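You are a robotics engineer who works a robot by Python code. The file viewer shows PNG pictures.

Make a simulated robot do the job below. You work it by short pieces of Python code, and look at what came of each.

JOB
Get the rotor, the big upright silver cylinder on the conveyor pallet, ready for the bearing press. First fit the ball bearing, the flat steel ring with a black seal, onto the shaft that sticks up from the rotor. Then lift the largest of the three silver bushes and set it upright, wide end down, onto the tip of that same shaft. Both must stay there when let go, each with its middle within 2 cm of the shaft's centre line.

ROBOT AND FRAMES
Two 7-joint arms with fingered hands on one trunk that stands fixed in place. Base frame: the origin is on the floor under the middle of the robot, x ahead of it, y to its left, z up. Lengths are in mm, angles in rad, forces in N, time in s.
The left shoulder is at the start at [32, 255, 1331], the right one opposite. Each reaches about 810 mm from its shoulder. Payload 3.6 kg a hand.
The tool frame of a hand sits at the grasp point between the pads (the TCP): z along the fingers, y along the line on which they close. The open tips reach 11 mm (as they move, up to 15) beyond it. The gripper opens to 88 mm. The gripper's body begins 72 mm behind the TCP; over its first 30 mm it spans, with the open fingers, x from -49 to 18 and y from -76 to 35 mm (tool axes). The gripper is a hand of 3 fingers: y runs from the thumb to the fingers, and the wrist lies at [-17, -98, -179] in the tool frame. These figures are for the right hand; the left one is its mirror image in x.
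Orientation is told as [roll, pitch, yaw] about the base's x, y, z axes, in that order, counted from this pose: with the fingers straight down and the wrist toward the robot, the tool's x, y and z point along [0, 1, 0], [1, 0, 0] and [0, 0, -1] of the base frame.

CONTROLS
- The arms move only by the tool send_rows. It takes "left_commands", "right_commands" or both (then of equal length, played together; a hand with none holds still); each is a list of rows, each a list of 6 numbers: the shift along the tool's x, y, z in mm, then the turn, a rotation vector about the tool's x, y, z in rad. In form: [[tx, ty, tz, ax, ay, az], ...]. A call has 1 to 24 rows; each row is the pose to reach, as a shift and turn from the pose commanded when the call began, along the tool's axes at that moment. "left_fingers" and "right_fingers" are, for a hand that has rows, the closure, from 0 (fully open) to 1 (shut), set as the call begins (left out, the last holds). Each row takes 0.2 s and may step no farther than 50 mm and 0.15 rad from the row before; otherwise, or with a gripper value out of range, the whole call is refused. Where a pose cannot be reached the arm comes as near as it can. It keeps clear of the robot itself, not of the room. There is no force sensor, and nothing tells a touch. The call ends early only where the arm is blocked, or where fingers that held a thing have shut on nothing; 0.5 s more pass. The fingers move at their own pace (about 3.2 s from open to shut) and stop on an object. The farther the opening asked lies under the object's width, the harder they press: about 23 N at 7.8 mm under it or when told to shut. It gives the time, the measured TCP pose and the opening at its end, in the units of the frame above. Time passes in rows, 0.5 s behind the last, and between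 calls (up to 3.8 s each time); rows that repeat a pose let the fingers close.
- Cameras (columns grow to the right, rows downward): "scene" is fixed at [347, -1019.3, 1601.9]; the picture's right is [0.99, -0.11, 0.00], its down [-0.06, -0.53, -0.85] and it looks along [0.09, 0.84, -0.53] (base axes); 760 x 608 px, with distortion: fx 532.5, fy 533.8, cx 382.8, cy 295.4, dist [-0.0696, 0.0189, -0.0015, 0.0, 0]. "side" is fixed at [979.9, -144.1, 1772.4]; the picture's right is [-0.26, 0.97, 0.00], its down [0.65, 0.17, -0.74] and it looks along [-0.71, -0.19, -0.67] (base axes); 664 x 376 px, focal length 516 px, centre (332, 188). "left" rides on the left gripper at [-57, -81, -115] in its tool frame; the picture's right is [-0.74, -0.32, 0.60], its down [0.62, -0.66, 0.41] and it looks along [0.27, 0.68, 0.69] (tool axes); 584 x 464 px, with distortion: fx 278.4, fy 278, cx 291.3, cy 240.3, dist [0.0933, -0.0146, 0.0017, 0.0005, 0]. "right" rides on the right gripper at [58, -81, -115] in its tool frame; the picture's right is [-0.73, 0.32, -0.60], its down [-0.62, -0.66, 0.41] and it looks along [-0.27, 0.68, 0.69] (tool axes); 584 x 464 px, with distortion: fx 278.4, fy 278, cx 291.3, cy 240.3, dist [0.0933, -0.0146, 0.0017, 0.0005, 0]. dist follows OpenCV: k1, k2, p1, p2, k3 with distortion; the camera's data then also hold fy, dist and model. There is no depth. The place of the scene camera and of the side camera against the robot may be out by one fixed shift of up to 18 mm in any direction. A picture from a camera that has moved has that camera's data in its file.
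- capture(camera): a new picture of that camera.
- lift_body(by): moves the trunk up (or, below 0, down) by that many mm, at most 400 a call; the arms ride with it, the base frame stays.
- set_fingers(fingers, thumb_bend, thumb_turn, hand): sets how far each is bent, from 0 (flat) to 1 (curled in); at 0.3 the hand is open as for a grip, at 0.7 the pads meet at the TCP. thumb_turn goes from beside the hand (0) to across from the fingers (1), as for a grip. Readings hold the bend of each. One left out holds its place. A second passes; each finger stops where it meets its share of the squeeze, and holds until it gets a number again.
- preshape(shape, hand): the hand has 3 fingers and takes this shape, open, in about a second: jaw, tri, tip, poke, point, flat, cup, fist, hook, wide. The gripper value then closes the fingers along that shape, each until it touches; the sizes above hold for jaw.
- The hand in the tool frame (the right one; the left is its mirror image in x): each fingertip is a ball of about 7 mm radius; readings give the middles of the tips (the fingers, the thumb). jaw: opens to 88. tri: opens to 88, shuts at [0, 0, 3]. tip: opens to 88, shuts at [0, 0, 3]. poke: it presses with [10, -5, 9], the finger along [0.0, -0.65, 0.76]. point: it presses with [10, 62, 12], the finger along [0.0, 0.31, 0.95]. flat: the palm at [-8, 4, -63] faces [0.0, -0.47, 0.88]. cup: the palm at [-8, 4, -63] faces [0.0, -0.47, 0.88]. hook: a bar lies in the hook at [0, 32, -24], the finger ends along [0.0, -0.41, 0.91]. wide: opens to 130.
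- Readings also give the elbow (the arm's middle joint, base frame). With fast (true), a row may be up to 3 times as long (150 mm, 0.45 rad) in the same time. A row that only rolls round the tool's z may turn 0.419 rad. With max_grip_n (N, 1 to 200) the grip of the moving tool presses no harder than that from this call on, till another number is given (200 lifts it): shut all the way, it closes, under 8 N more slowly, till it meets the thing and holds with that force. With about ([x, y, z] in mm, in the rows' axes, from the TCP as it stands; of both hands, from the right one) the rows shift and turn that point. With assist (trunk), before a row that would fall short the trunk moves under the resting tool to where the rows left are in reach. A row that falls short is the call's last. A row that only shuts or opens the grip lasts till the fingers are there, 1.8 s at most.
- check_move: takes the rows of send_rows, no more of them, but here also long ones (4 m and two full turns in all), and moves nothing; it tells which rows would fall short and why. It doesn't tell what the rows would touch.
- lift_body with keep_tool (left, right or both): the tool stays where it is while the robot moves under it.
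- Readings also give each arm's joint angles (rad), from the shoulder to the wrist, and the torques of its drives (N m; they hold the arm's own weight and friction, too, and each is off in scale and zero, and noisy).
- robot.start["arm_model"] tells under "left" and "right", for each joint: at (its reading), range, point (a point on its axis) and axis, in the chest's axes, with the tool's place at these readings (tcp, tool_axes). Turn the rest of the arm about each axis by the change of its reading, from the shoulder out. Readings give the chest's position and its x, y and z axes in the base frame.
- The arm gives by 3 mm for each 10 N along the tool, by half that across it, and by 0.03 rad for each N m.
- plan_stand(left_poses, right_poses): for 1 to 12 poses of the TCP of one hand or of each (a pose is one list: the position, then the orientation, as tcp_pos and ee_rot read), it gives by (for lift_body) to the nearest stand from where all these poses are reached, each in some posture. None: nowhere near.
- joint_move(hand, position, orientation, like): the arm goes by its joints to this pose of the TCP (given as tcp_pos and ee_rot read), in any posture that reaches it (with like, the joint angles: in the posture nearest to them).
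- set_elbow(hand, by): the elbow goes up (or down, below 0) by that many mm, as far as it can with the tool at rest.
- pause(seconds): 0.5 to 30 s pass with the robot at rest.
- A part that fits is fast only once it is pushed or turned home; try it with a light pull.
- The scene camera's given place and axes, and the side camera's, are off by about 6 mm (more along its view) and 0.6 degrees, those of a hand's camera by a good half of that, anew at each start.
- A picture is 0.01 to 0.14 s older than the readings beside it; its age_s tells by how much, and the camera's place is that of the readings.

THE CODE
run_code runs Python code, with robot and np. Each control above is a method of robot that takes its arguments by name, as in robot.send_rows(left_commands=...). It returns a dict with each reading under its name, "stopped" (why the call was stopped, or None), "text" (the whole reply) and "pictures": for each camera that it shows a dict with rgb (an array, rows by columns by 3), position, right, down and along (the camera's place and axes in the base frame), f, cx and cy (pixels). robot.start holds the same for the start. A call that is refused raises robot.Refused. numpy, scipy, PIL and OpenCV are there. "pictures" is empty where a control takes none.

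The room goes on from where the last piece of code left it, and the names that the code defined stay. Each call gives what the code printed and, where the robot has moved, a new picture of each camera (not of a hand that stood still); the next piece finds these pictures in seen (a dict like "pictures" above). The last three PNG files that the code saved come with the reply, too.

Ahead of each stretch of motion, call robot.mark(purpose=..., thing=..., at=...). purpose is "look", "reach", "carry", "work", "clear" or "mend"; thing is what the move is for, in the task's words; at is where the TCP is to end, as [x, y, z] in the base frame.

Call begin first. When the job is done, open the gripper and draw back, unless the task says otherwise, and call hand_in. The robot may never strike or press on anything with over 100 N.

Request:
begin()

```text
The code runs in /workdir/runs/start0.
t: 0.0
left_tcp_pos: [345.8, -55.5, 1392.4]
left_ee_rot: [0.002, 0.0, 0.0]
left_opening: 87.8
left_shape: jaw
left_bend: [0.3, 0.3, 0.97]
left_fingertips: [[-10.3, 50.6, 3.2], [10.0, 51.0, 3.2], [0.5, -51.2, 1.2]]
left_joint angles: [2.035, -0.003, -1.15, 1.73, 1.407, -2.012, 1.649]
left_joint torques: [12.38, 2.98, 6.48, -1.69, -0.53, -0.05, 0.06]
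left_elbow: [314.2, 226.7, 1472.5]
right_tcp_pos: [353.9, -450.4, 1366.4]
right_ee_rot: [0.0, 0.002, 0.0]
right_opening: 87.8
right_shape: jaw
right_bend: [0.3, 0.3, 0.97]
right_fingertips: [[10.0, 51.4, 2.8], [-10.2, 50.4, 3.9], [0.5, -50.8, 0.7]]
right_joint angles: [0.278, 1.632, 0.49, 2.0, 1.658, -1.628, 0.457]
right_joint torques: [4.04, 11.25, 5.38, -1.53, -0.2, 0.46, 0.07]
right_elbow: [47.4, -562.5, 1371.8]
trunk travel left (down, up): [-473.0, 284.0]
chest position: [14.9, -3.4, 1331.3]
chest axes: [[0.9994, -0.0002, -0.0338], [0.0002, 1.0, 0.0015], [0.0338, -0.0016, 0.9994]]
at 0 s; pictures: scene, right, left, side
```

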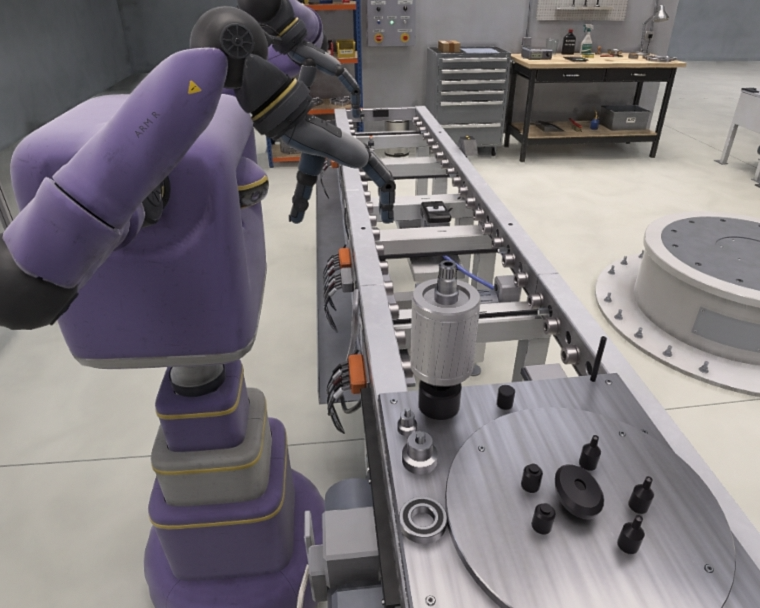

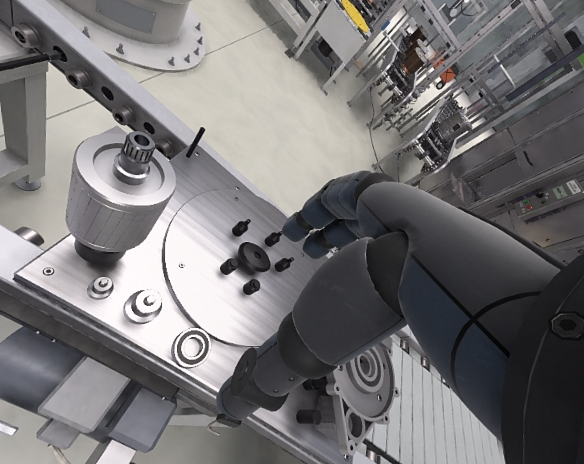

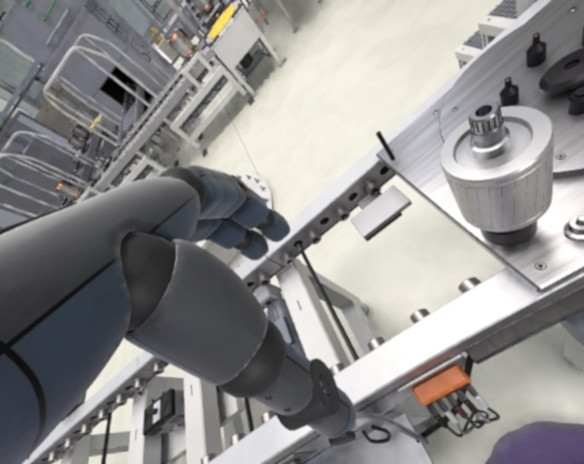

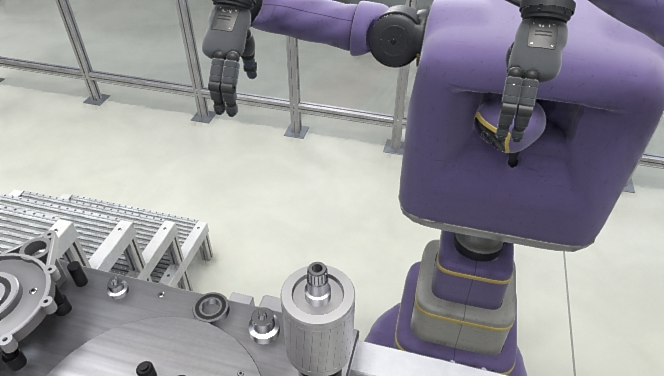

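```python
import cv2, pickle
from PIL import Image
S=robot.start
print(S.keys())
for k,v in S['pictures'].items():
    print(k,{a:b for a,b in v.items() if a!='rgb'})
print(S['arm_model'])
def crop(p,box,sc,name):
    im=Image.fromarray(p['rgb']).crop(box)
    im=im.resize((im.width*sc,im.height*sc),Image.BICUBIC); im.save(name)
P0=S['pictures']
crop(P0['scene'],(370,240,530,560),4,'a.png')
crop(P0['right'],(40,110,240,390),4,'b.png')
crop(P0['side'],(90,240,380,376),4,'c.png')
```

```text
dict_keys(['stopped', 'text', 't', 'left_tcp_pos', 'left_ee_rot', 'left_opening', 'left_shape', 'left_bend', 'left_fingertips', 'left_joint angles', 'left_joint torques', 'left_elbow', 'right_tcp_pos', 'right_ee_rot', 'right_opening', 'right_shape', 'right_bend', 'right_fingertips', 'right_joint angles', 'right_joint torques', 'right_elbow', 'trunk travel left (down, up)', 'chest position', 'chest axes', 'pictures', 'arm_model'])
scene {'position': array([  347. , -1019.3,  1601.9]), 'right': array([ 0.9945, -0.1051,  0.    ]), 'down': array([-0.0557, -0.5275, -0.8477]), 'along': array([ 0.0891,  0.843 , -0.5304]), 'f': 532.5, 'cx': 382.8, 'cy': 295.4, 'fy': 533.8, 'dist': array([-0.0696,  0.0189, -0.0015,  0.    ,  0.    ]), 'model': 'radial', 'age_s': 0.053}
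right {'position': array([ 273.8, -391.4, 1479.9]), 'right': array([ 0.3168, -0.7354,  0.5991]), 'down': array([-0.6657, -0.6223, -0.4119]), 'along': array([ 0.6756, -0.2683, -0.6866]), 'f': 278.4, 'cx': 291.3, 'cy': 240.3, 'fy': 278.0, 'dist': array([ 0.0933, -0.0146,  0.0017,  0.0005,  0.    ]), 'model': 'radial', 'age_s': 0.036}
left {'position': array([ 264.9, -113.8, 1507.4]), 'right': array([-0.3201, -0.7336, -0.5996]), 'down': array([-0.666 ,  0.6243, -0.4084]), 'along': array([ 0.6739,  0.2686, -0.6883]), 'f': 278.4, 'cx': 291.3, 'cy': 240.3, 'fy': 278.0, 'dist': array([ 0.0933, -0.0146,  0.0017,  0.0005,  0.    ]), 'model': 'radial', 'age_s': 0.05}
side {'position': array([ 979.9, -144.1, 1772.4]), 'right': array([-0.2585,  0.966 ,  0.    ]), 'down': array([ 0.6501,  0.174 , -0.7396]), 'along': array([-0.7145, -0.1912, -0.673 ]), 'f': 516.5, 'cx': 332.0, 'cy': 188.0, 'age_s': 0.054}
{'left': {'at': [2.03453, -0.00314, -1.15035, 1.72945, 1.40691, -2.01254, 1.64969], 'range': [[-1.15192, 2.96706], [-0.40143, 2.56563], [-2.56563, 2.56563], [0.03491, 2.51327], [-2.86234, 2.86234], [-2.00713, 2.00713], [-3.00197, 3.00197]], 'point': [[17.2, 188.6, 0.5], [17.2, 256.7, 0.4], [100.8, 256.4, 42.4], [290.5, 229.3, 151.1], [285.5, 142.0, 192.4], [221.9, -34.3, 249.1], [256.5, -34.4, 206.3]], 'axis': [[-0.0001, -1.0, 0.0015], [-0.4491, 0.0014, 0.8935], [-0.8935, 0.0024, -0.4492], [0.4089, -0.4094, -0.8156], [0.3246, 0.9005, -0.2893], [-0.7748, 0.0777, -0.6275], [-0.6293, 0.0017, 0.7772]], 'slides': [False, False, False, False, False, False, False], 'tcp': [325.9, -51.4, 73.7], 'tool_axes': [[0.0002, 1.0, -0.002], [0.9994, -0.0001, 0.0348], [0.0348, -0.002, -0.9994]]}, 'right': {'at': [0.27768, 1.63153, 0.49061, 2.00032, 1.65806, -1.62874, 0.45763], 'range': [[-1.15192, 2.96706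], [-0.40143, 2.56563], [-2.56563, 2.56563], [0.03491, 2.51327], [-2.86234, 2.86234], [-2.00713, 2.00713], [-3.00197, 3.00197]], 'point': [[17.2, -184.5, 1.0], [17.2, -252.5, 1.2], [15.6, -346.0, 6.8], [32.9, -563.1, 40.1], [101.9, -548.4, 106.1], [231.1, -461.7, 225.1], [265.7, -461.8, 182.4]], 'axis': [[-0.0001, -1.0, 0.0015], [-0.9611, -0.0004, -0.2761], [-0.0168, -0.9981, 0.0599], [-0.696, 0.0547, 0.716], [0.6597, 0.4426, 0.6074], [0.3432, -0.8964, 0.2804], [0.6293, -0.0022, -0.7772]], 'slides': [False, False, False, False, False, False, False], 'tcp': [335.1, -445.5, 49.6], 'tool_axes': [[0.0001, 1.0, -0.0027], [0.9994, -0.0001, 0.0348], [0.0348, -0.0027, -0.9994]]}}
at 0 s; pictures: a.png, b.png, c.png
```

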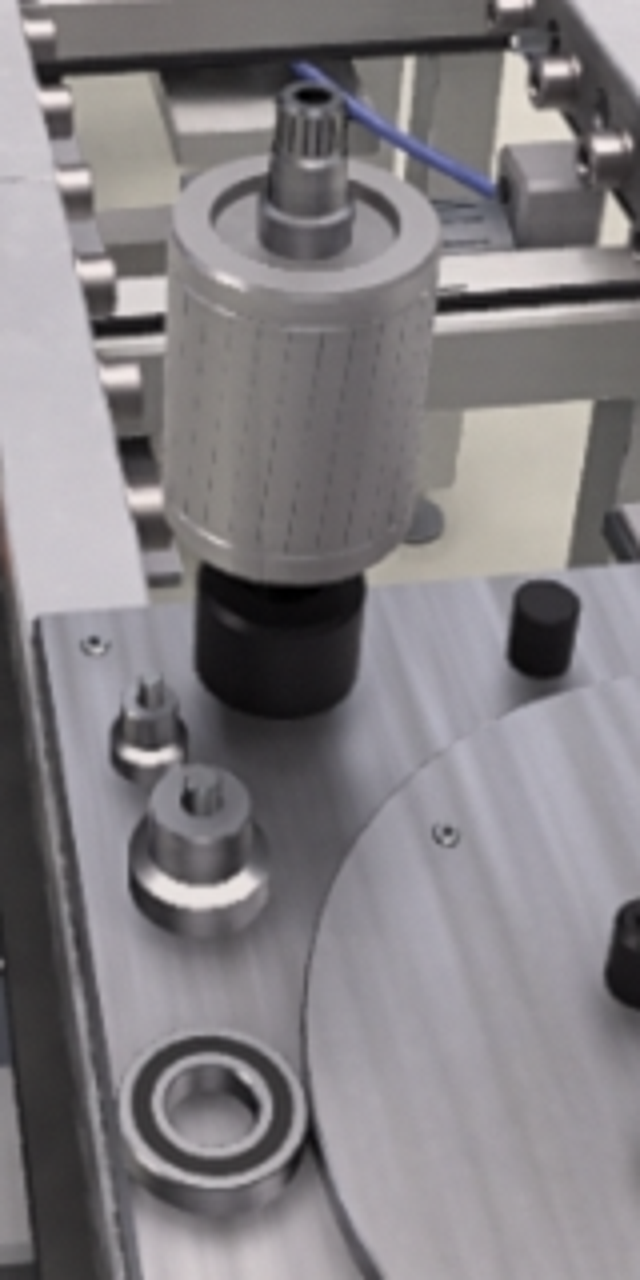

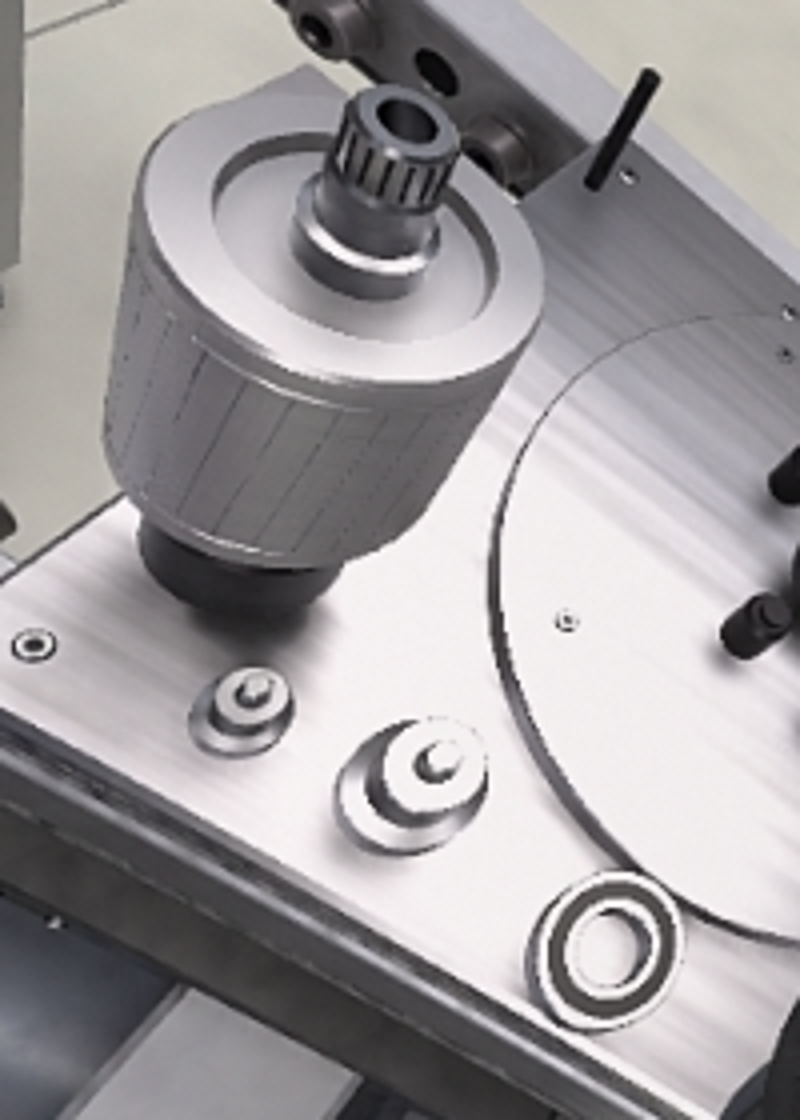

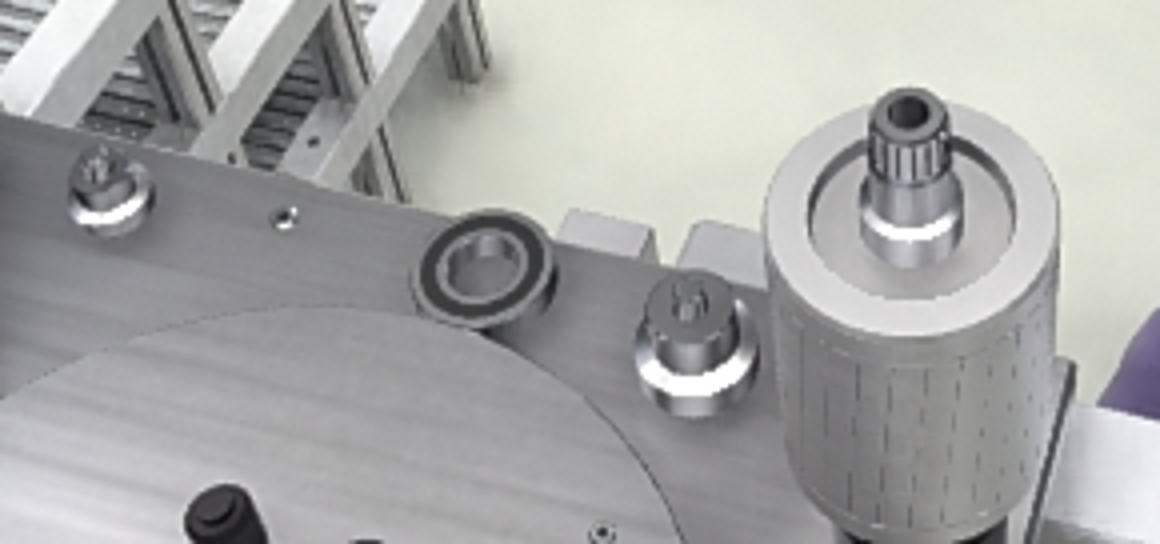

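```python
from scipy.optimize import least_squares
from scipy.spatial.transform import Rotation as Rot
def KD(p):
    K=np.array([[p['f'],0,p['cx']],[0,p.get('fy',p['f']),p['cy']],[0,0,1.]])
    return K,np.array(p.get('dist',np.zeros(5)),float)
def RC(p):
    R=np.array([p['right'],p['down'],p['along']],float)
    u,s,vt=np.linalg.svd(R); return u@vt
def ray(p,uv):
    K,D=KD(p)
    n=cv2.undistortPointsIter(np.array([[uv]],float),K,D,None,None,(cv2.TERM_CRITERIA_COUNT|cv2.TERM_CRITERIA_EPS,50,1e-9))[0,0]
    d=RC(p).T@np.array([n[0],n[1],1.]); return np.array(p['position'],float),d/np.linalg.norm(d)
def proj(p,X):
    X=np.atleast_2d(np.array(X,float)); K,D=KD(p)
    Xc=(X-p['position'])@RC(p).T
    return cv2.projectPoints(Xc,np.zeros(3),np.zeros(3),K,D)[0][:,0]
def tri(obs):
    A=np.zeros((3,3));b=np.zeros(3)
    for p,uv in obs:
        o,d=ray(p,uv);M=np.eye(3)-np.outer(d,d);A+=M;b+=M@o
    X=np.linalg.solve(A,b)
    return X,[np.round(proj(p,X)[0]-uv,1) for p,uv in obs]
def onz(p,uv,z):
    o,d=ray(p,uv);return o+d*(z-o[2])/d[2]
def un(box,sc,u,v): return np.array([box[0]+(u+.5)/sc-.5,box[1]+(v+.5)/sc-.5])
A=lambda u,v:(P0['scene'],un((370,240),4,u,v))
B=lambda u,v:(P0['right'],un((40,110),4,u,v))
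C=lambda u,v:(P0['side'],un((90,240),4,u,v))
np.set_printoptions(precision=2,suppress=True)
print('shaft',tri([A(312,96),B(407,122),C(908,111),(P0['left'],np.array([484,111]))]))
print('bearing',tri([A(213,1106),B(609,948),C(483,268)]))
print('bush top',tri([A(201,800),B(435,765),C(690,305)]))
print('small',tri([A(150,715),B(252,698)]))
print('screw',tri([A(445,834),B(567,621),C(602,533)]))
print('screw2',tri([A(94,644),B(34,645),(P0['left'],np.array([541,266]))]))
crop(P0['left'],(420,80,584,300),5,'a.png')
crop(P0['right'],(80,265,220,375),8,'b.png')
crop(P0['scene'],(390,400,460,550),8,'c.png')
```

```text
shaft (array([ 528.89, -283.49, 1191.4 ]), [array([-0.3,  0.4]), array([5.9, 1.2]), array([ 2.8, -1. ]), array([-0.6,  2. ])])
bearing (array([ 455.7 , -531.94,  896.69]), [array([-2.5,  1. ]), array([ 3.8, -1.5]), array([2.6, 0.5])])
bush top (array([ 470.31, -412.3 ,  933.02]), [array([-1.6,  0.8]), array([ 4.1, -0.9]), array([2.8, 0.1])])
small (array([ 462.27, -331.48,  902.96]), [array([-1. ,  0.4]), array([ 0.7, -1. ])])
screw (array([ 575.96, -417.39,  905.  ]), [array([-1.4,  0.8]), array([ 3. , -0.4]), array([2.7, 0.2])])
screw2 (array([ 442.89, -261.51,  884.97]), [array([-2.2, -0.3]), array([3.2, 0.8]), array([-3.4, -0.2])])
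at 0 s; pictures: a.png, b.png, c.png
```

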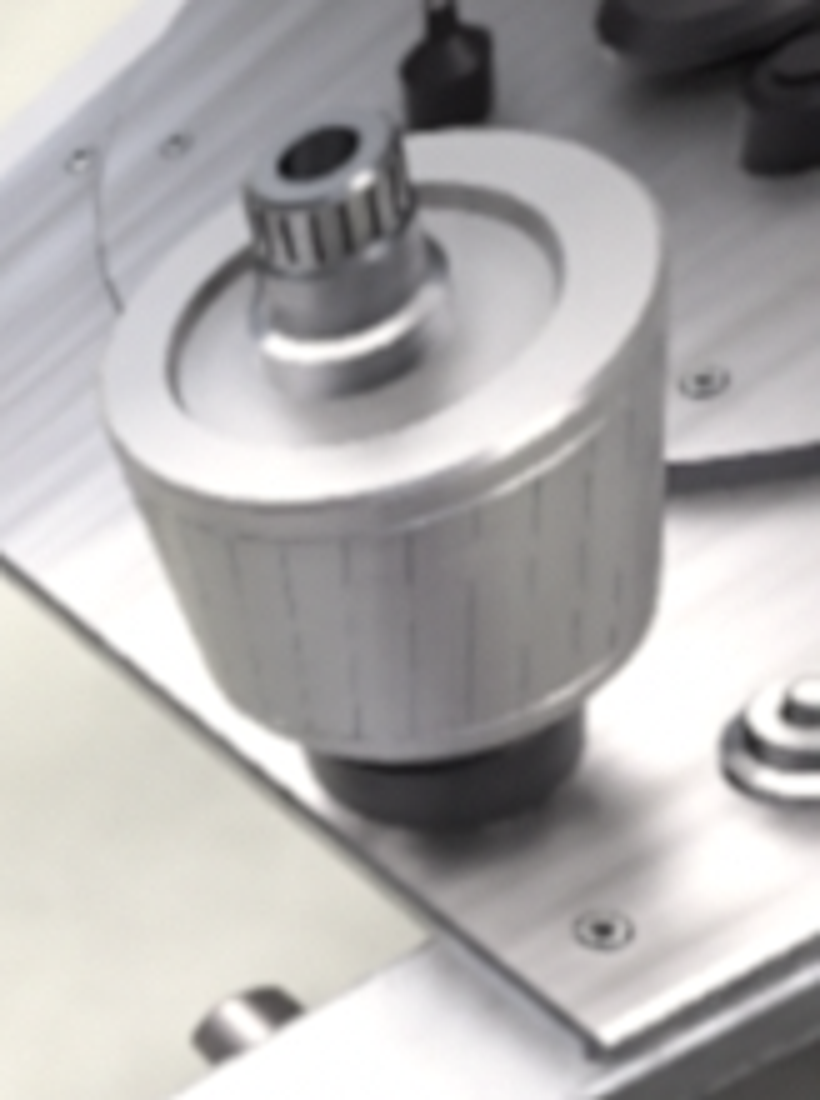

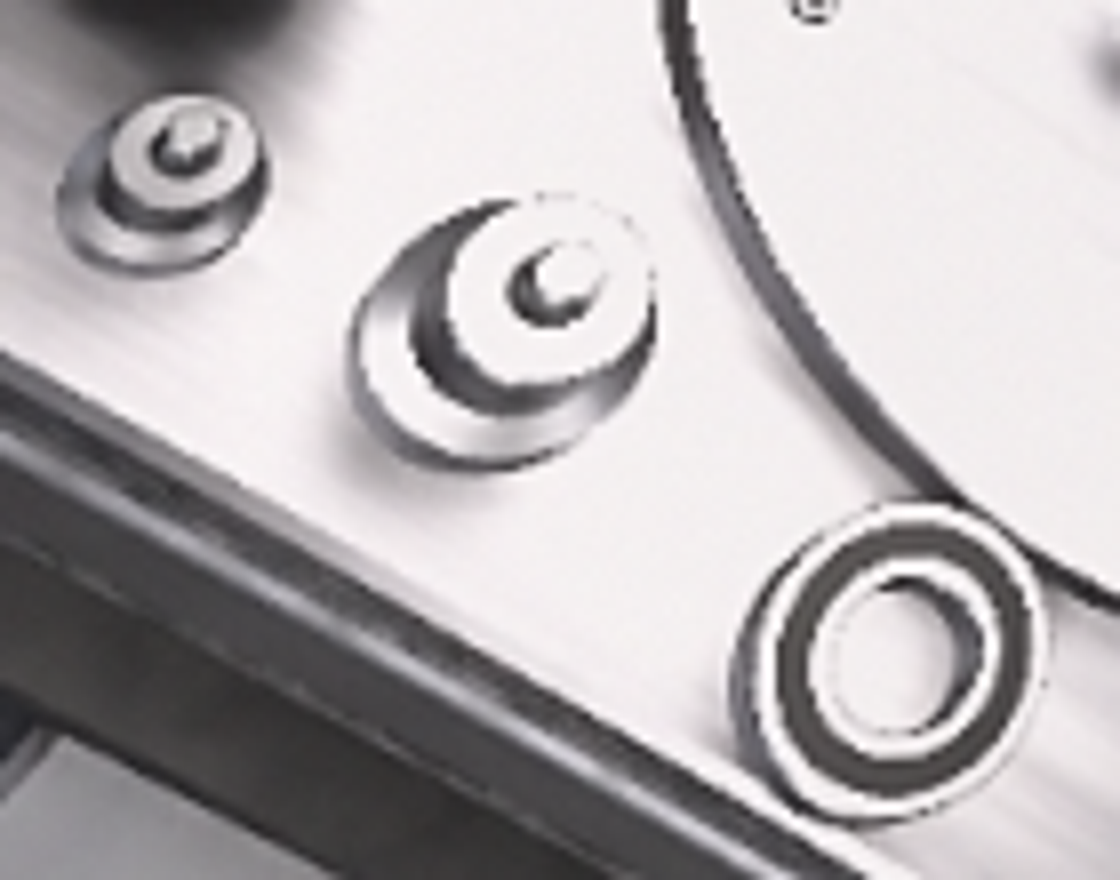

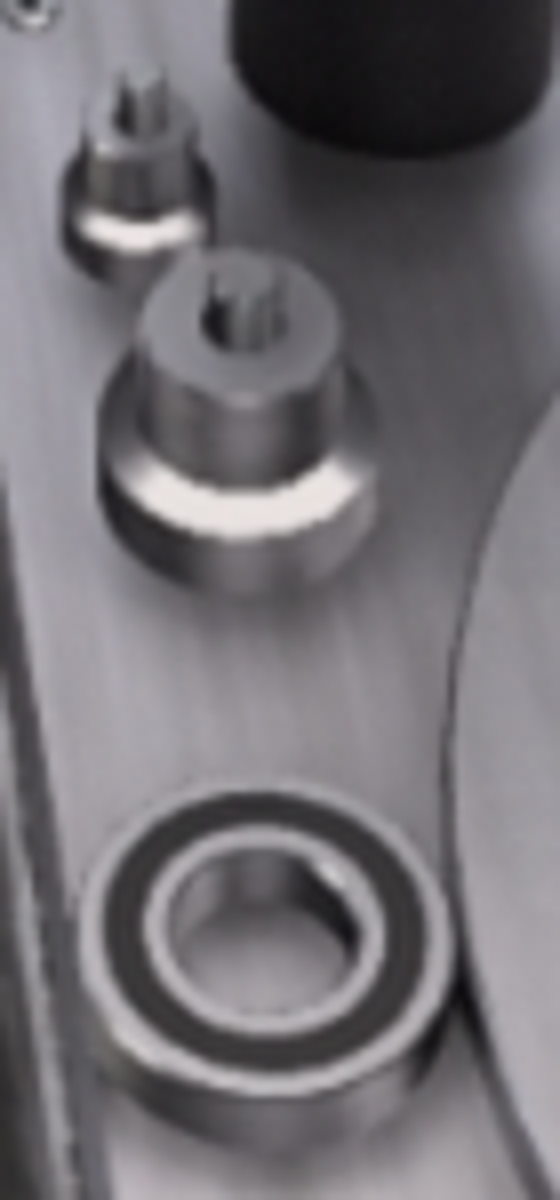

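```python
crop(P0['scene'],(370,320,760,608),3,'a.png')
crop(P0['right'],(150,110,420,464),3,'b.png')
crop(P0['side'],(0,220,300,376),4,'c.png')
```

```text
at 0 s; pictures: a.png, b.png, c.png
```

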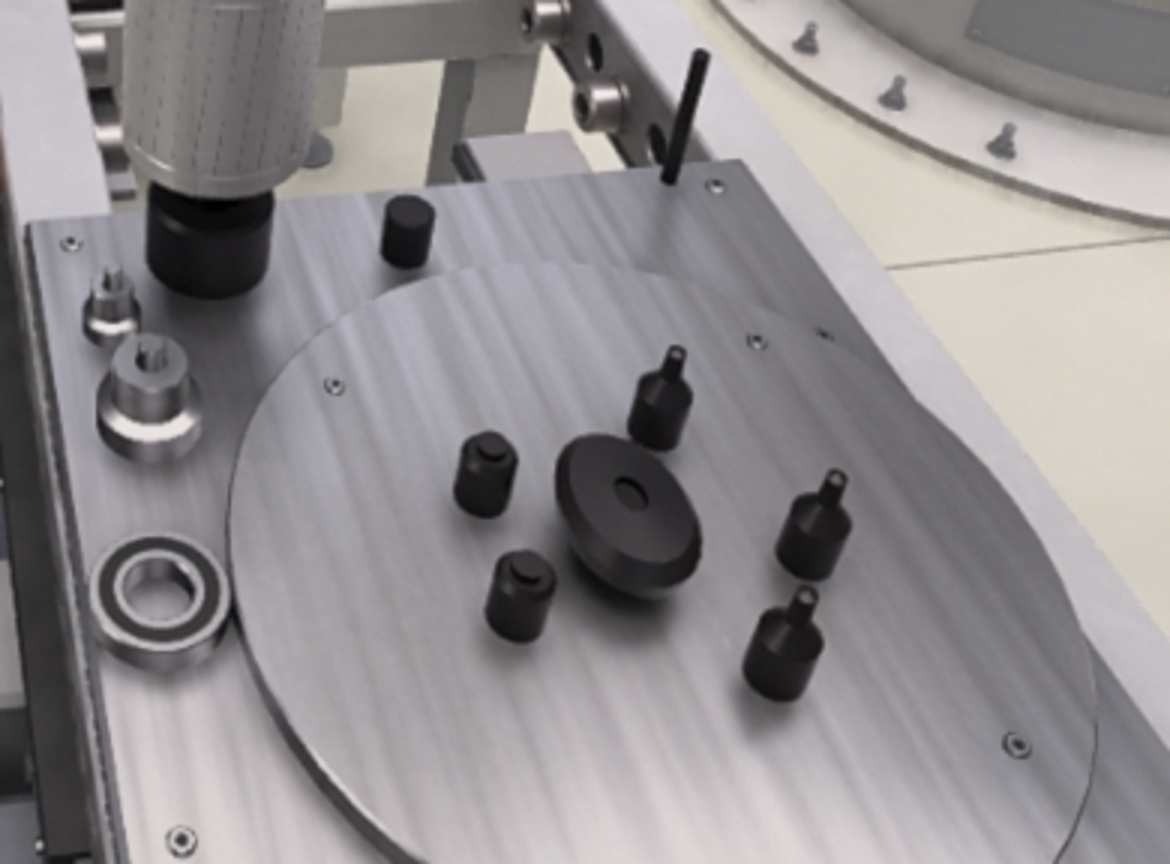

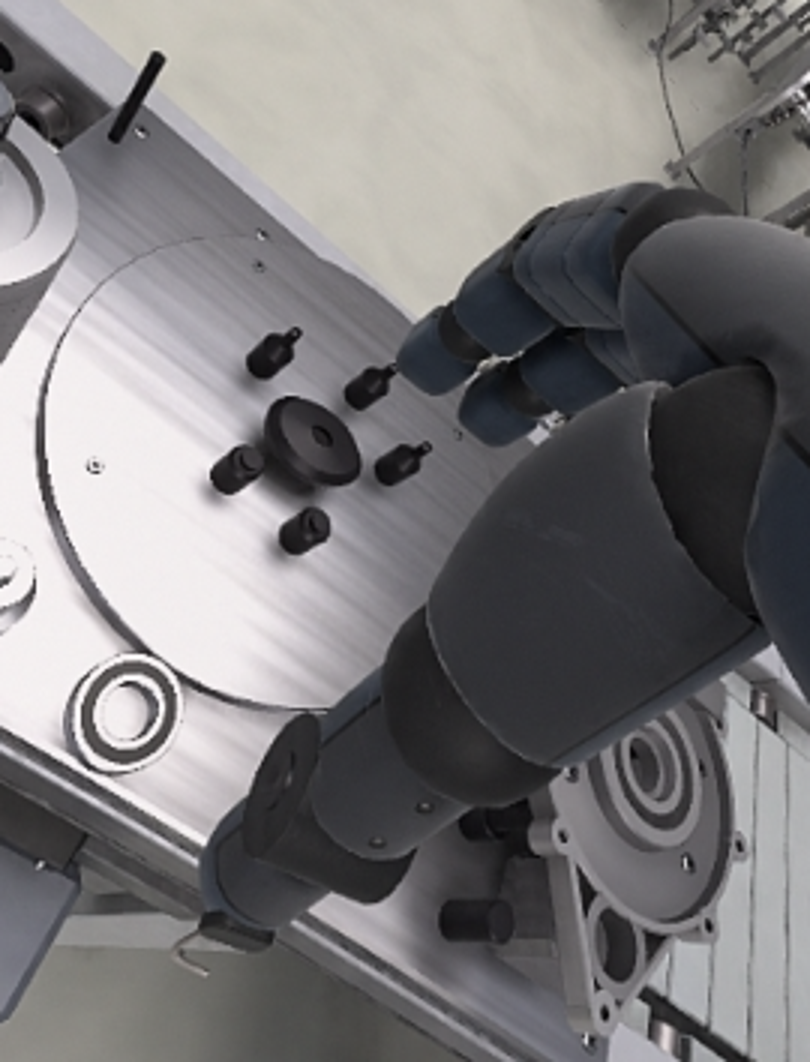

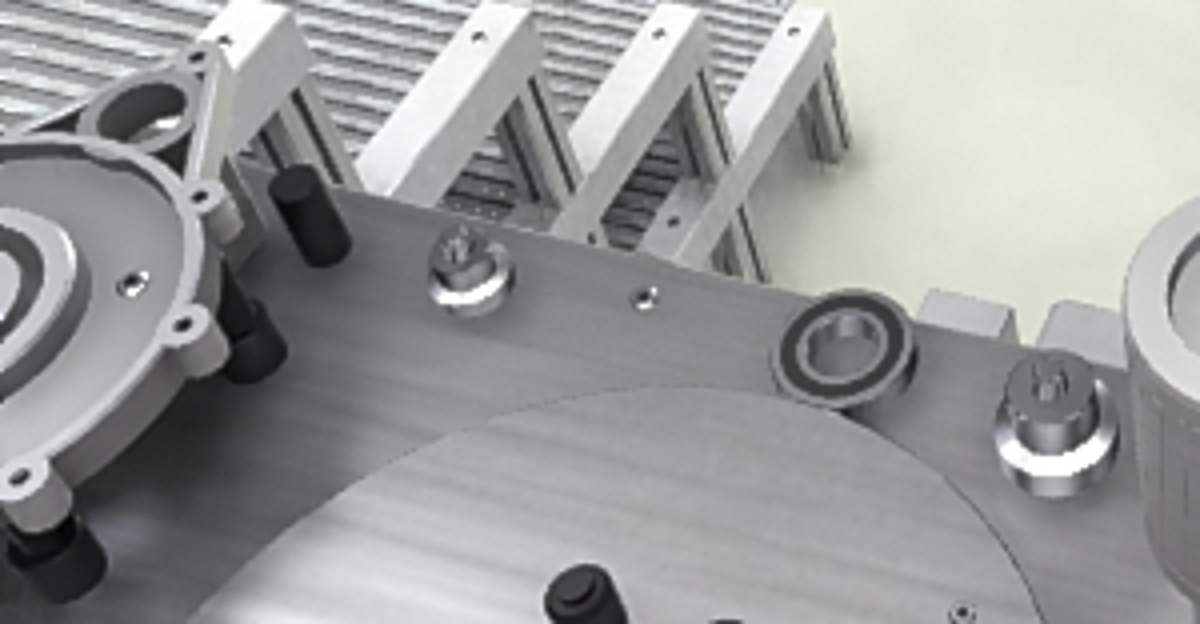

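```python
R0=np.array([[0,1,0],[1,0,0],[0,0,-1.]]).T
def Rtool(rpy): return Rot.from_euler('xyz',rpy).as_matrix()@R0
def tips(r,h): return np.array(r[h+'_tcp_pos'])+np.array(r[h+'_fingertips'])@Rtool(r[h+'_ee_rot']).T
from PIL import ImageDraw
def view(p,box,sc,name,pts=(),curves=(),gamma=1):
    a=p['rgb']
    if gamma!=1: a=(255*(a/255.)**gamma).astype(np.uint8)
    im=Image.fromarray(a).crop(box)
    im=im.resize((im.width*sc,im.height*sc),Image.BICUBIC); d=ImageDraw.Draw(im)
    f=lambda uv:((uv[0]-box[0]+.5)*sc-.5,(uv[1]-box[1]+.5)*sc-.5)
    for X in pts:
        u,v=f(proj(p,X)[0]); d.ellipse([u-3,v-3,u+3,v+3],outline=(255,0,0))
    for c in curves:
        for uv in proj(p,c):
            u,v=f(uv); d.ellipse([u-.8,v-.8,u+.8,v+.8],fill=(0,255,0))
    if name: im.save(name)
    return im
T=list(tips(S,'right'))+list(tips(S,'left'))
view(P0['scene'],(270,50,420,240),6,'a.png',T,gamma=.7)
view(P0['side'],(190,30,560,160),4,'b.png',T,gamma=.7)
view(P0['right'],(190,160,420,440),4,'c.png',T[:3],gamma=.7)
```

```text
at 0 s; pictures: a.png, b.png, c.png
```

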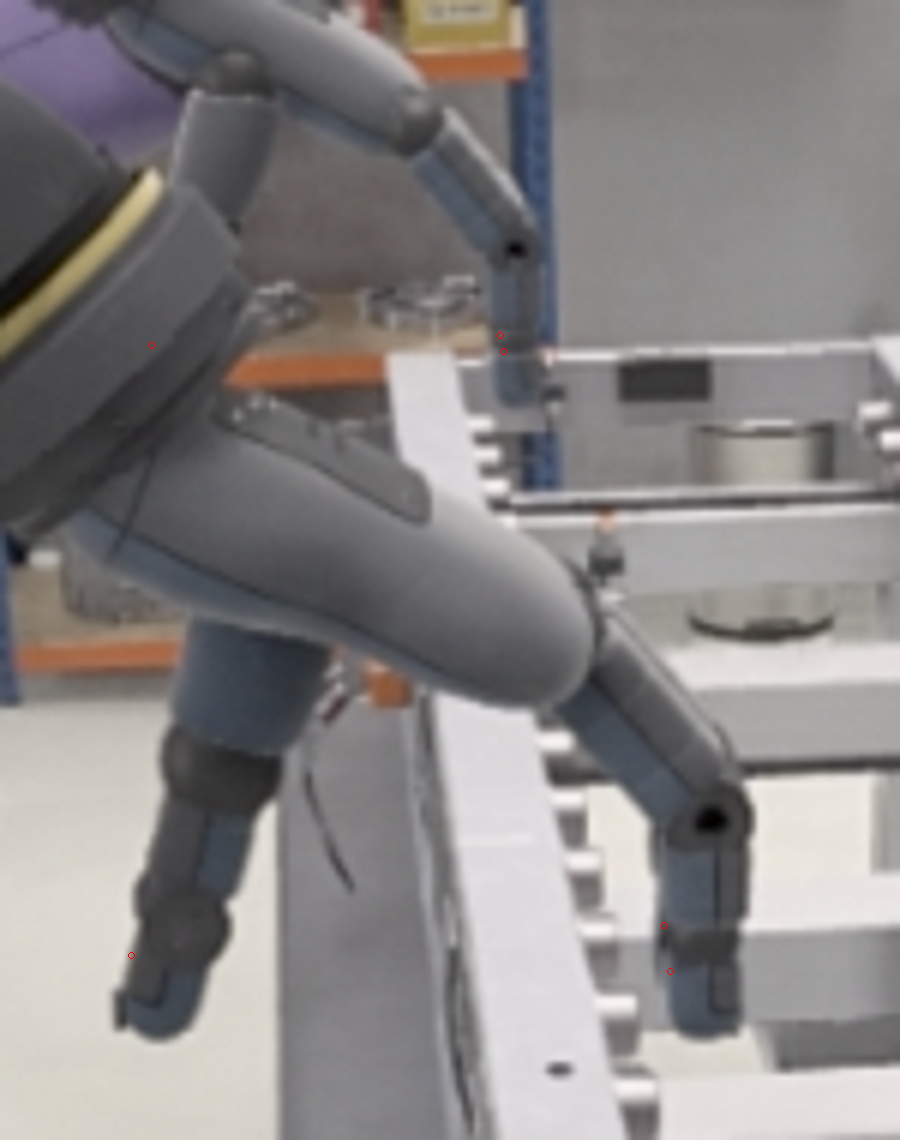

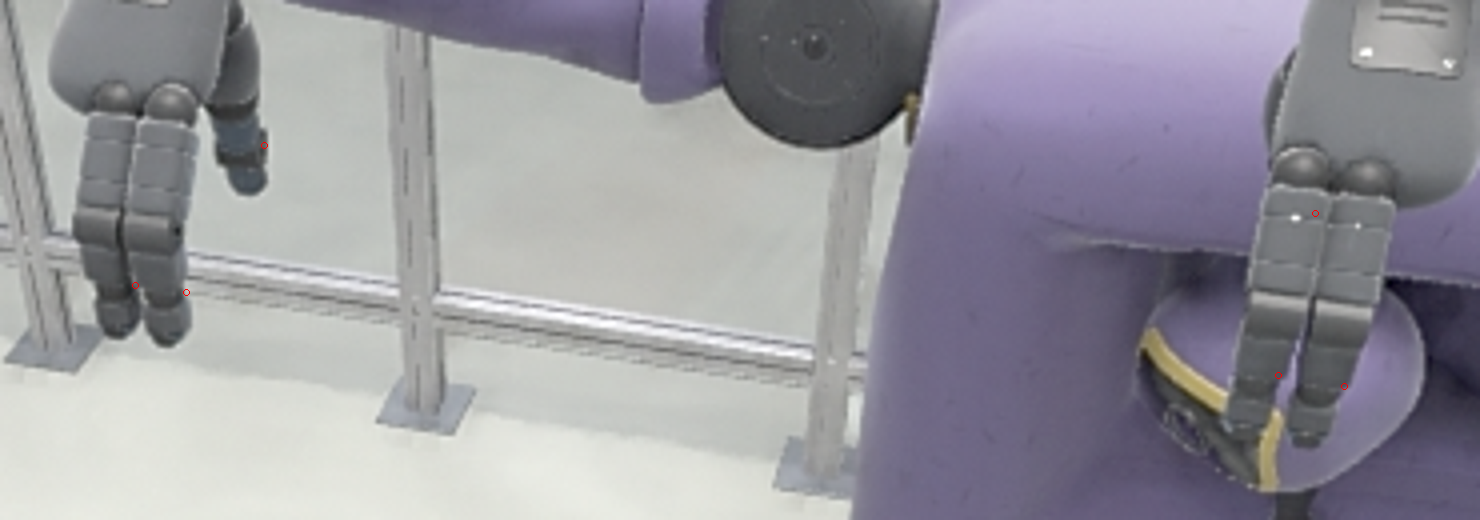

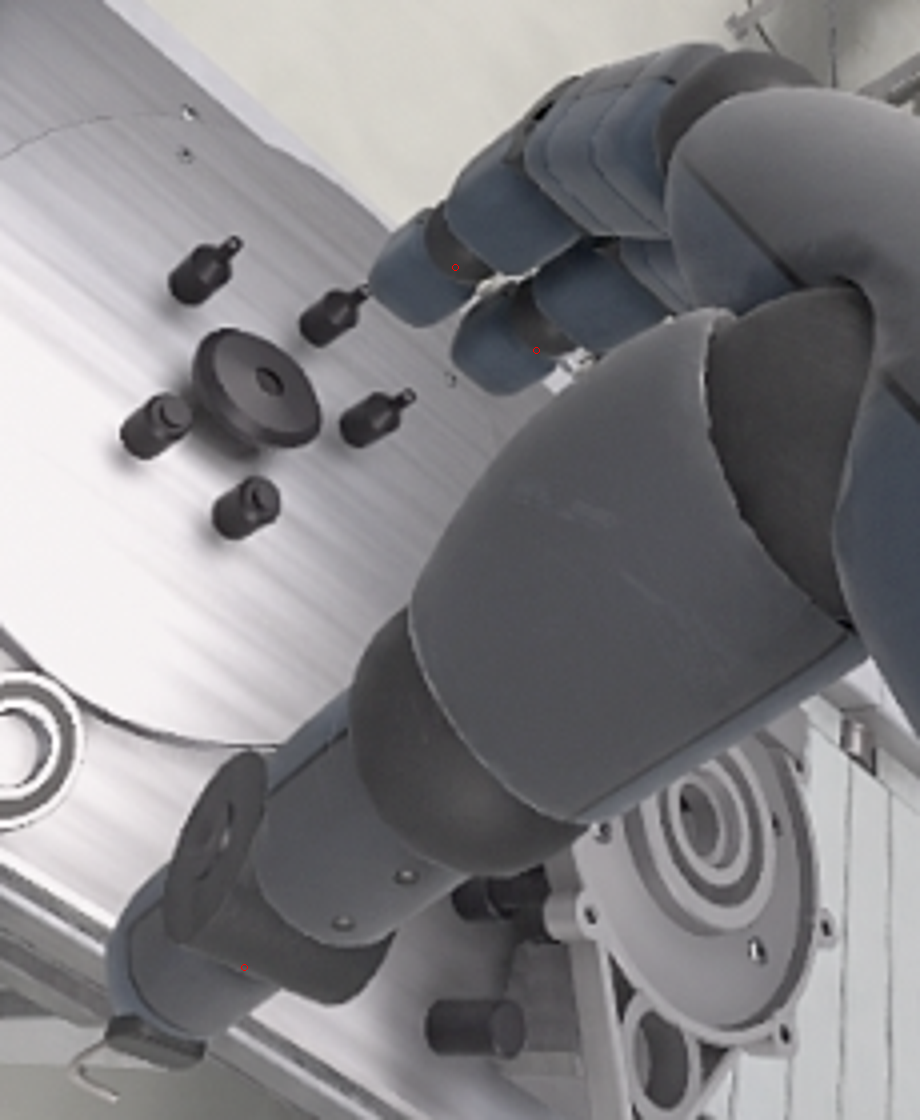

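```python
# frames: id -> (camera name, picture)
FR={'sc0':('scene',P0['scene']),'r0':('right',P0['right']),'l0':('left',P0['left']),'si0':('side',P0['side'])}
OBS=[]
def add(fid,box,sc,d,s=0.5):
    for k,(u,v) in d.items(): OBS.append((fid,k,un(box,sc,u,v),s))
add('sc0',(370,320),3,dict(d1=(334,386),d2=(757,342),p3=(825,334),p4=(716,186),rod=(702,54),pin1=(677,352),pin3=(807,595),st1=(490,443),st2=(527,563),ch=(631,492),p5=(181,840),d3=(1017,745),p1=(71,243)))
add('r0',(150,110),3,dict(d1=(95,465),d2=(259,266),p3=(262,234),p4=(141,132),rod=(158,57),pin1=(296,332),pin3=(426,447),st1=(249,458),st2=(315,520),ch=(322,435),d3=(458,434),bs=(500,921),h0=(688,862),h1=(563,836),h2=(572,773),h3=(605,1013)))
add('si0',(0,220),4,dict(p5=(645,298),st2=(573,587),d1=(962,613),bs=(293,183),h0=(132,284),h1=(199,196),h2=(182,324),h3=(197,57)))
add('l0',(420,80),5,dict(p1=(603,930),d1=(704,381),d2=(175,144),p3=(80,160),shaft=(319,154)))
add('sc0',(370,240),4,dict(shaft=(312,96),bear=(213,1106),bush=(201,800)))
add('r0',(40,110),4,dict(shaft=(407,122),bear=(609,948),bush=(435,765),p1=(34,645)))
add('si0',(90,240),4,dict(shaft=(908,111),bear=(483,268),bush=(690,305)))
KN=[]
Tr=tips(S,'right');Tl=tips(S,'left');zd=np.array([0,0,-1.])
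def addk(fid,box,sc,uv,X,zdir,s): KN.append((fid,X,zdir,un(box,sc,*uv),s))
addk('sc0',(270,50),6,(160,1005),Tr[2],zd,1.5);addk('sc0',(270,50),6,(704,1003),Tr[1],zd,1.5);addk('sc0',(270,50),6,(516,385),Tl[0],zd,1.5)
for uv,X in [((167,327),Tr[0]),((117,320),Tr[1]),((248,176),Tr[2]),((1247,416),Tl[0]),((1309,425),Tl[1])]: addk('si0',(190,30),4,uv,X,zd,1.5)
for uv,X in [((418,280),Tr[0]),((500,350),Tr[1]),((175,970),Tr[2])]: addk('r0',(190,160),4,uv,X,zd,4)
CAMS=['scene','side','right','left']
def corr(p,e):
    R=RC(p); q=dict(p)
    q['position']=np.array(p['position'])+R.T@e[:3]
    R2=Rot.from_rotvec(e[3:]).as_matrix()@R
    q['right'],q['down'],q['along']=R2
    return q
SAMEZ=[['p1','p3','p4','p5'],['d1','d2','d3'],['st1','st2'],['pin1','pin3']]
def BA(verbose=True):
    global E,PT,FE
    names=sorted({o[1] for o in OBS})
    X0=[tri([(FR[o[0]][1],o[2]) for o in OBS if o[1]==n])[0] for n in names]
    hf=[f for f in FR if FR[f][0] in('right','left')]
    def unpack(x): return {c:x[6*i:6*i+6] for i,c in enumerate(CAMS)},x[24],{f:x[25+6*i:31+6*i] for i,f in enumerate(hf)},dict(zip(names,x[25+6*len(hf):].reshape(-1,3)))
    def res(x):
        E,dz,FE,PT=unpack(x); Q={f:corr(p,E[c]+FE.get(f,0)) for f,(c,p) in FR.items()}
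        r=[]
        for f in FR:
            oo=[o for o in OBS if o[0]==f]
            if oo: r.append(((proj(Q[f],[PT[o[1]] for o in oo])-np.array([o[2] for o in oo]))/np.array([[o[3]] for o in oo])).ravel())
        for f,X,z,uv,s in KN: r.append((proj(Q[f],X+z*dz)[0]-uv)/s)
        for c in CAMS: r.append(E[c]/(np.array([10,10,12,.008,.008,.008]) if c in('scene','side') else np.array([2.5,2.5,3.5,.005,.005,.005])))
        for f in hf: r.append(FE[f]/np.array([.4,.4,.4,.0015,.0015,.0015]))
        r.append([dz/2])
        for g in SAMEZ:
            z=np.array([PT[n][2] for n in g]); r.append((z-z.mean())/.5)
        return np.concatenate(r)
    x0=np.concatenate([np.zeros(25+6*len(hf)),np.ravel(X0)])
    s=least_squares(res,x0,loss='soft_l1',f_scale=2,x_scale='jac')
    E,dz,FE,PT=unpack(s.x)
    sd=np.sqrt(np.diag(np.linalg.inv(s.jac.T@s.jac))); sE,_,_,sP=unpack(sd)
    if verbose:
        print('cost',s.cost,'dz',dz)
        for c in CAMS: print(c,E[c][:3],np.degrees(E[c][3:]),sE[c][:3])
        for n in names: print(n,PT[n],sP[n],[ (o[0],np.round(proj(CF(o[0]),PT[n])[0]-o[2],1).tolist()) for o in OBS if o[1]==n])
def CF(f): return corr(FR[f][1],E[FR[f][0]]+FE.get(f,0))
BA()
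```

```text
cost 237.6469299688382 dz 1.1736096595446557
scene [-5.82 -4.58  1.91] [-0.21  0.02 -0.46] [2.82 3.11 3.92]
side [ 6.68 -7.82 -5.86] [-0.2  -0.14  0.04] [3.4  3.56 3.31]
right [ 5.49 -0.4  -3.89] [-0.24  0.02  0.17] [1.52 1.28 1.65]
left [ 2.95 -0.31  3.55] [-0.06  0.12 -0.2 ] [1.98 1.69 2.28]
bear [ 450.1  -528.7   908.59] [1.62 1.85 3.31] [('sc0', [-0.3, -0.0]), ('r0', [0.5, 0.0]), ('si0', [0.2, 0.2])]
bs [ 455.68 -825.53  950.66] [2.05 3.33 3.9 ] [('r0', [0.4, 0.1]), ('si0', [0.3, 0.2])]
bush [ 464.72 -409.71  943.91] [1.54 1.52 3.07] [('sc0', [-0.0, 0.1]), ('r0', [0.0, -0.1]), ('si0', [0.1, -0.1])]
ch [ 685.31 -535.49  954.24] [2.39 2.11 3.42] [('sc0', [0.1, -0.1]), ('r0', [-0.1, 0.1])]
d1 [ 569.94 -414.83  915.03] [1.79 1.65 3.22] [('sc0', [0.3, -0.1]), ('r0', [0.0, 0.4]), ('si0', [0.0, 0.0]), ('l0', [0.0, 0.3])]
d2 [ 824.05 -414.18  914.87] [2.97 2.04 3.29] [('sc0', [0.2, -0.3]), ('r0', [-0.0, -0.1]), ('l0', [0.4, 0.2])]
d3 [ 824.36 -667.19  914.93] [3.19 2.61 3.29] [('sc0', [-0.0, 0.0]), ('r0', [0.1, -0.0])]
h0 [ 521.11 -881.01  934.1 ] [2.32 3.78 4.43] [('r0', [-43.1, -0.2]), ('si0', [-0.9, -0.7])]
h1 [ 506.95 -821.05 1002.82] [2.03 3.1  3.53] [('r0', [0.4, 0.1]), ('si0', [0.3, 0.2])]
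h2 [ 552.13 -814.42  965.92] [2.2  3.24 3.98] [('r0', [-12.2, -0.2]), ('si0', [-0.9, -0.6])]
h3 [ 429.02 -881.27 1002.37] [2.06 3.63 3.75] [('r0', [0.2, 0.0]), ('si0', [0.2, 0.2])]
p1 [ 439.88 -260.75  895.27] [1.62 1.64 3.41] [('sc0', [0.1, -0.0]), ('l0', [-0.2, -0.5]), ('r0', [-0.3, 0.4])]
p3 [ 880.14 -398.4   895.36] [3.41 2.16 3.43] [('sc0', [-0.3, 0.5]), ('r0', [0.3, -0.3]), ('l0', [-0.3, -0.1])]
p4 [ 877.04 -260.42  895.26] [3.54 2.4  3.44] [('sc0', [-0.1, -0.0]), ('r0', [0.2, -0.1])]
p5 [ 440.04 -648.27  895.31] [1.7  2.28 3.41] [('sc0', [-0.1, -0.0]), ('si0', [-0.1, 0.1])]
pin1 [ 736.19 -467.38  974.12] [2.53 2.03 3.23] [('sc0', [0.1, 0.1]), ('r0', [-0.2, 0.0])]
pin3 [ 730.99 -615.91  974.01] [2.58 2.29 3.23] [('sc0', [-0.1, -0.0]), ('r0', [0.2, -0.1])]
rod [ 848.13 -249.69  999.72] [3.32 2.38 3.5 ] [('sc0', [-0.1, 0.1]), ('r0', [0.1, -0.1])]
shaft [ 523.67 -280.67 1198.56] [1.22 1.12 2.02] [('l0', [0.2, 0.1]), ('sc0', [0.1, -0.0]), ('r0', [-0.2, -0.2]), ('si0', [-0.3, 0.1])]
st1 [ 626.36 -495.71  953.2 ] [2.02 1.93 3.08] [('sc0', [0.1, -0.0]), ('r0', [-0.1, 0.1])]
st2 [ 619.72 -567.77  953.18] [1.9  2.1  3.04] [('sc0', [0.2, 0.0]), ('r0', [1.2, 0.3]), ('si0', [1.2, 0.1])]
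at 0 s; pictures: none, as the robot has not moved
```

```python
OBS[:]=[o for o in OBS if o[1] not in('h0','h2') and not(o[0]=='si0' and o[1]=='st2')]
BA()
def circ(c,z,r,n=60):
    t=np.linspace(0,2*np.pi,n,endpoint=False); return np.c_[c[0]+r*np.cos(t),c[1]+r*np.sin(t),np.full(n,z)]
def box_at(p,X,w,h=None):
    u,v=proj(p,X)[0]; h=h or w; return (int(u-w),int(v-h),int(u-w)+2*w,int(v-h)+2*h)
def montage(ims,name):
    W=sum(i.width for i in ims);H=max(i.height for i in ims);m=Image.new('RGB',(W,H));x=0
    for i in ims:m.paste(i,(x,0));x+=i.width
    m.save(name)
zp=PT['p1'][2]
b=PT['bear'];s=PT['shaft'];u=PT['bush']
cb=[circ(b,b[2],34),circ(b,b[2],17.5),circ(b,zp,34)]
montage([view(CF(f),box_at(CF(f),b,30),9,None,curves=cb) for f in('sc0','r0','si0')],'a.png')
cs=[circ(s,s[2],7,20),circ(s,s[2]-2,14.5,30),circ(s,s[2]-22,14.5,30),circ(s,s[2]-48,19,30),circ(s,s[2]-62,19,30),circ(s,s[2]-55,54)]
montage([view(CF(f),box_at(CF(f),s-[0,0,30],30,40),7,None,curves=cs) for f in('sc0','r0','si0','l0')],'b.png')
cu=[circ(u,u[2],20,40),circ(u,u[2]+10,7,16),circ(u,u[2]-24,20,40),circ(u,u[2]-30,28,40),circ(u,zp,28,40)]
montage([view(CF(f),box_at(CF(f),u-[0,0,20],30),9,None,curves=cu) for f in('sc0','r0','si0')],'c.png')
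```

```text
cost 14.152141515436579 dz 1.3227870142781344
scene [-6.18 -5.05  1.84] [-0.15  0.   -0.48] [2.82 3.12 4.07]
side [ 5.68 -7.65 -6.31] [-0.2  -0.2   0.11] [3.43 3.67 3.32]
right [ 5.11 -0.86 -4.44] [-0.19 -0.    0.23] [1.53 1.29 1.67]
left [2.7  0.01 3.66] [-0.05  0.1  -0.21] [1.96 1.69 2.28]
bear [ 449.94 -528.69  907.73] [1.62 1.88 3.34] [('sc0', [-0.2, 0.0]), ('r0', [0.3, -0.1]), ('si0', [0.2, 0.1])]
bs [ 455.54 -826.25  949.47] [2.05 3.31 3.88] [('r0', [0.1, 0.0]), ('si0', [0.1, 0.1])]
bush [ 464.6  -409.61  943.07] [1.54 1.54 3.11] [('sc0', [0.0, 0.1]), ('r0', [-0.0, -0.1]), ('si0', [0.0, -0.1])]
ch [ 685.23 -535.7   953.77] [2.44 2.13 3.48] [('sc0', [0.1, -0.1]), ('r0', [-0.1, 0.2])]
d1 [ 569.94 -414.73  914.17] [1.81 1.67 3.26] [('sc0', [0.4, -0.1]), ('r0', [-0.0, 0.4]), ('si0', [-0.1, -0.1]), ('l0', [-0.0, 0.3])]
d2 [ 824.26 -414.18  914.01] [3.02 2.04 3.33] [('sc0', [0.2, -0.3]), ('r0', [-0.0, -0.1]), ('l0', [0.4, 0.1])]
d3 [ 824.56 -667.43  914.12] [3.27 2.65 3.33] [('sc0', [-0.0, 0.0]), ('r0', [-0.0, -0.0])]
h1 [ 506.96 -821.62 1001.81] [2.02 3.09 3.53] [('r0', [0.0, 0.0]), ('si0', [0.0, 0.0])]
h3 [ 428.82 -882.13 1001.37] [2.06 3.63 3.76] [('r0', [-0.1, -0.0]), ('si0', [-0.1, -0.1])]
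p1 [ 439.73 -260.5   894.2 ] [1.62 1.65 3.45] [('sc0', [0.1, 0.0]), ('l0', [-0.1, -0.5]), ('r0', [-0.3, 0.3])]
p3 [ 880.49 -398.39  894.29] [3.47 2.16 3.48] [('sc0', [-0.3, 0.5]), ('r0', [0.3, -0.3]), ('l0', [-0.3, -0.1])]
p4 [ 877.34 -260.32  894.18] [3.59 2.39 3.49] [('sc0', [-0.1, -0.0]), ('r0', [0.2, -0.1])]
p5 [ 439.89 -648.12  894.2 ] [1.7  2.34 3.46] [('sc0', [-0.0, -0.0]), ('si0', [-0.1, 0.0])]
pin1 [ 736.16 -467.54  973.63] [2.59 2.03 3.28] [('sc0', [0.1, 0.0]), ('r0', [-0.1, 0.1])]
pin3 [ 730.96 -616.13  973.55] [2.65 2.32 3.28] [('sc0', [-0.0, -0.0]), ('r0', [0.1, -0.0])]
rod [ 848.49 -249.42  998.72] [3.37 2.37 3.54] [('sc0', [-0.0, 0.1]), ('r0', [0.1, -0.1])]
shaft [ 523.65 -280.38 1198.15] [1.22 1.11 2.04] [('l0', [0.2, 0.1]), ('sc0', [0.1, -0.1]), ('r0', [-0.0, -0.1]), ('si0', [-0.0, 0.1])]
st1 [ 626.76 -495.35  951.5 ] [2.12 1.95 3.31] [('sc0', [0.2, 0.2]), ('r0', [-0.4, 0.0])]
st2 [ 619.89 -566.49  951.2 ] [2.12 2.09 3.31] [('sc0', [-0.1, -0.2]), ('r0', [0.4, 0.0])]
at 0 s; pictures: a.png, b.png, c.png
```

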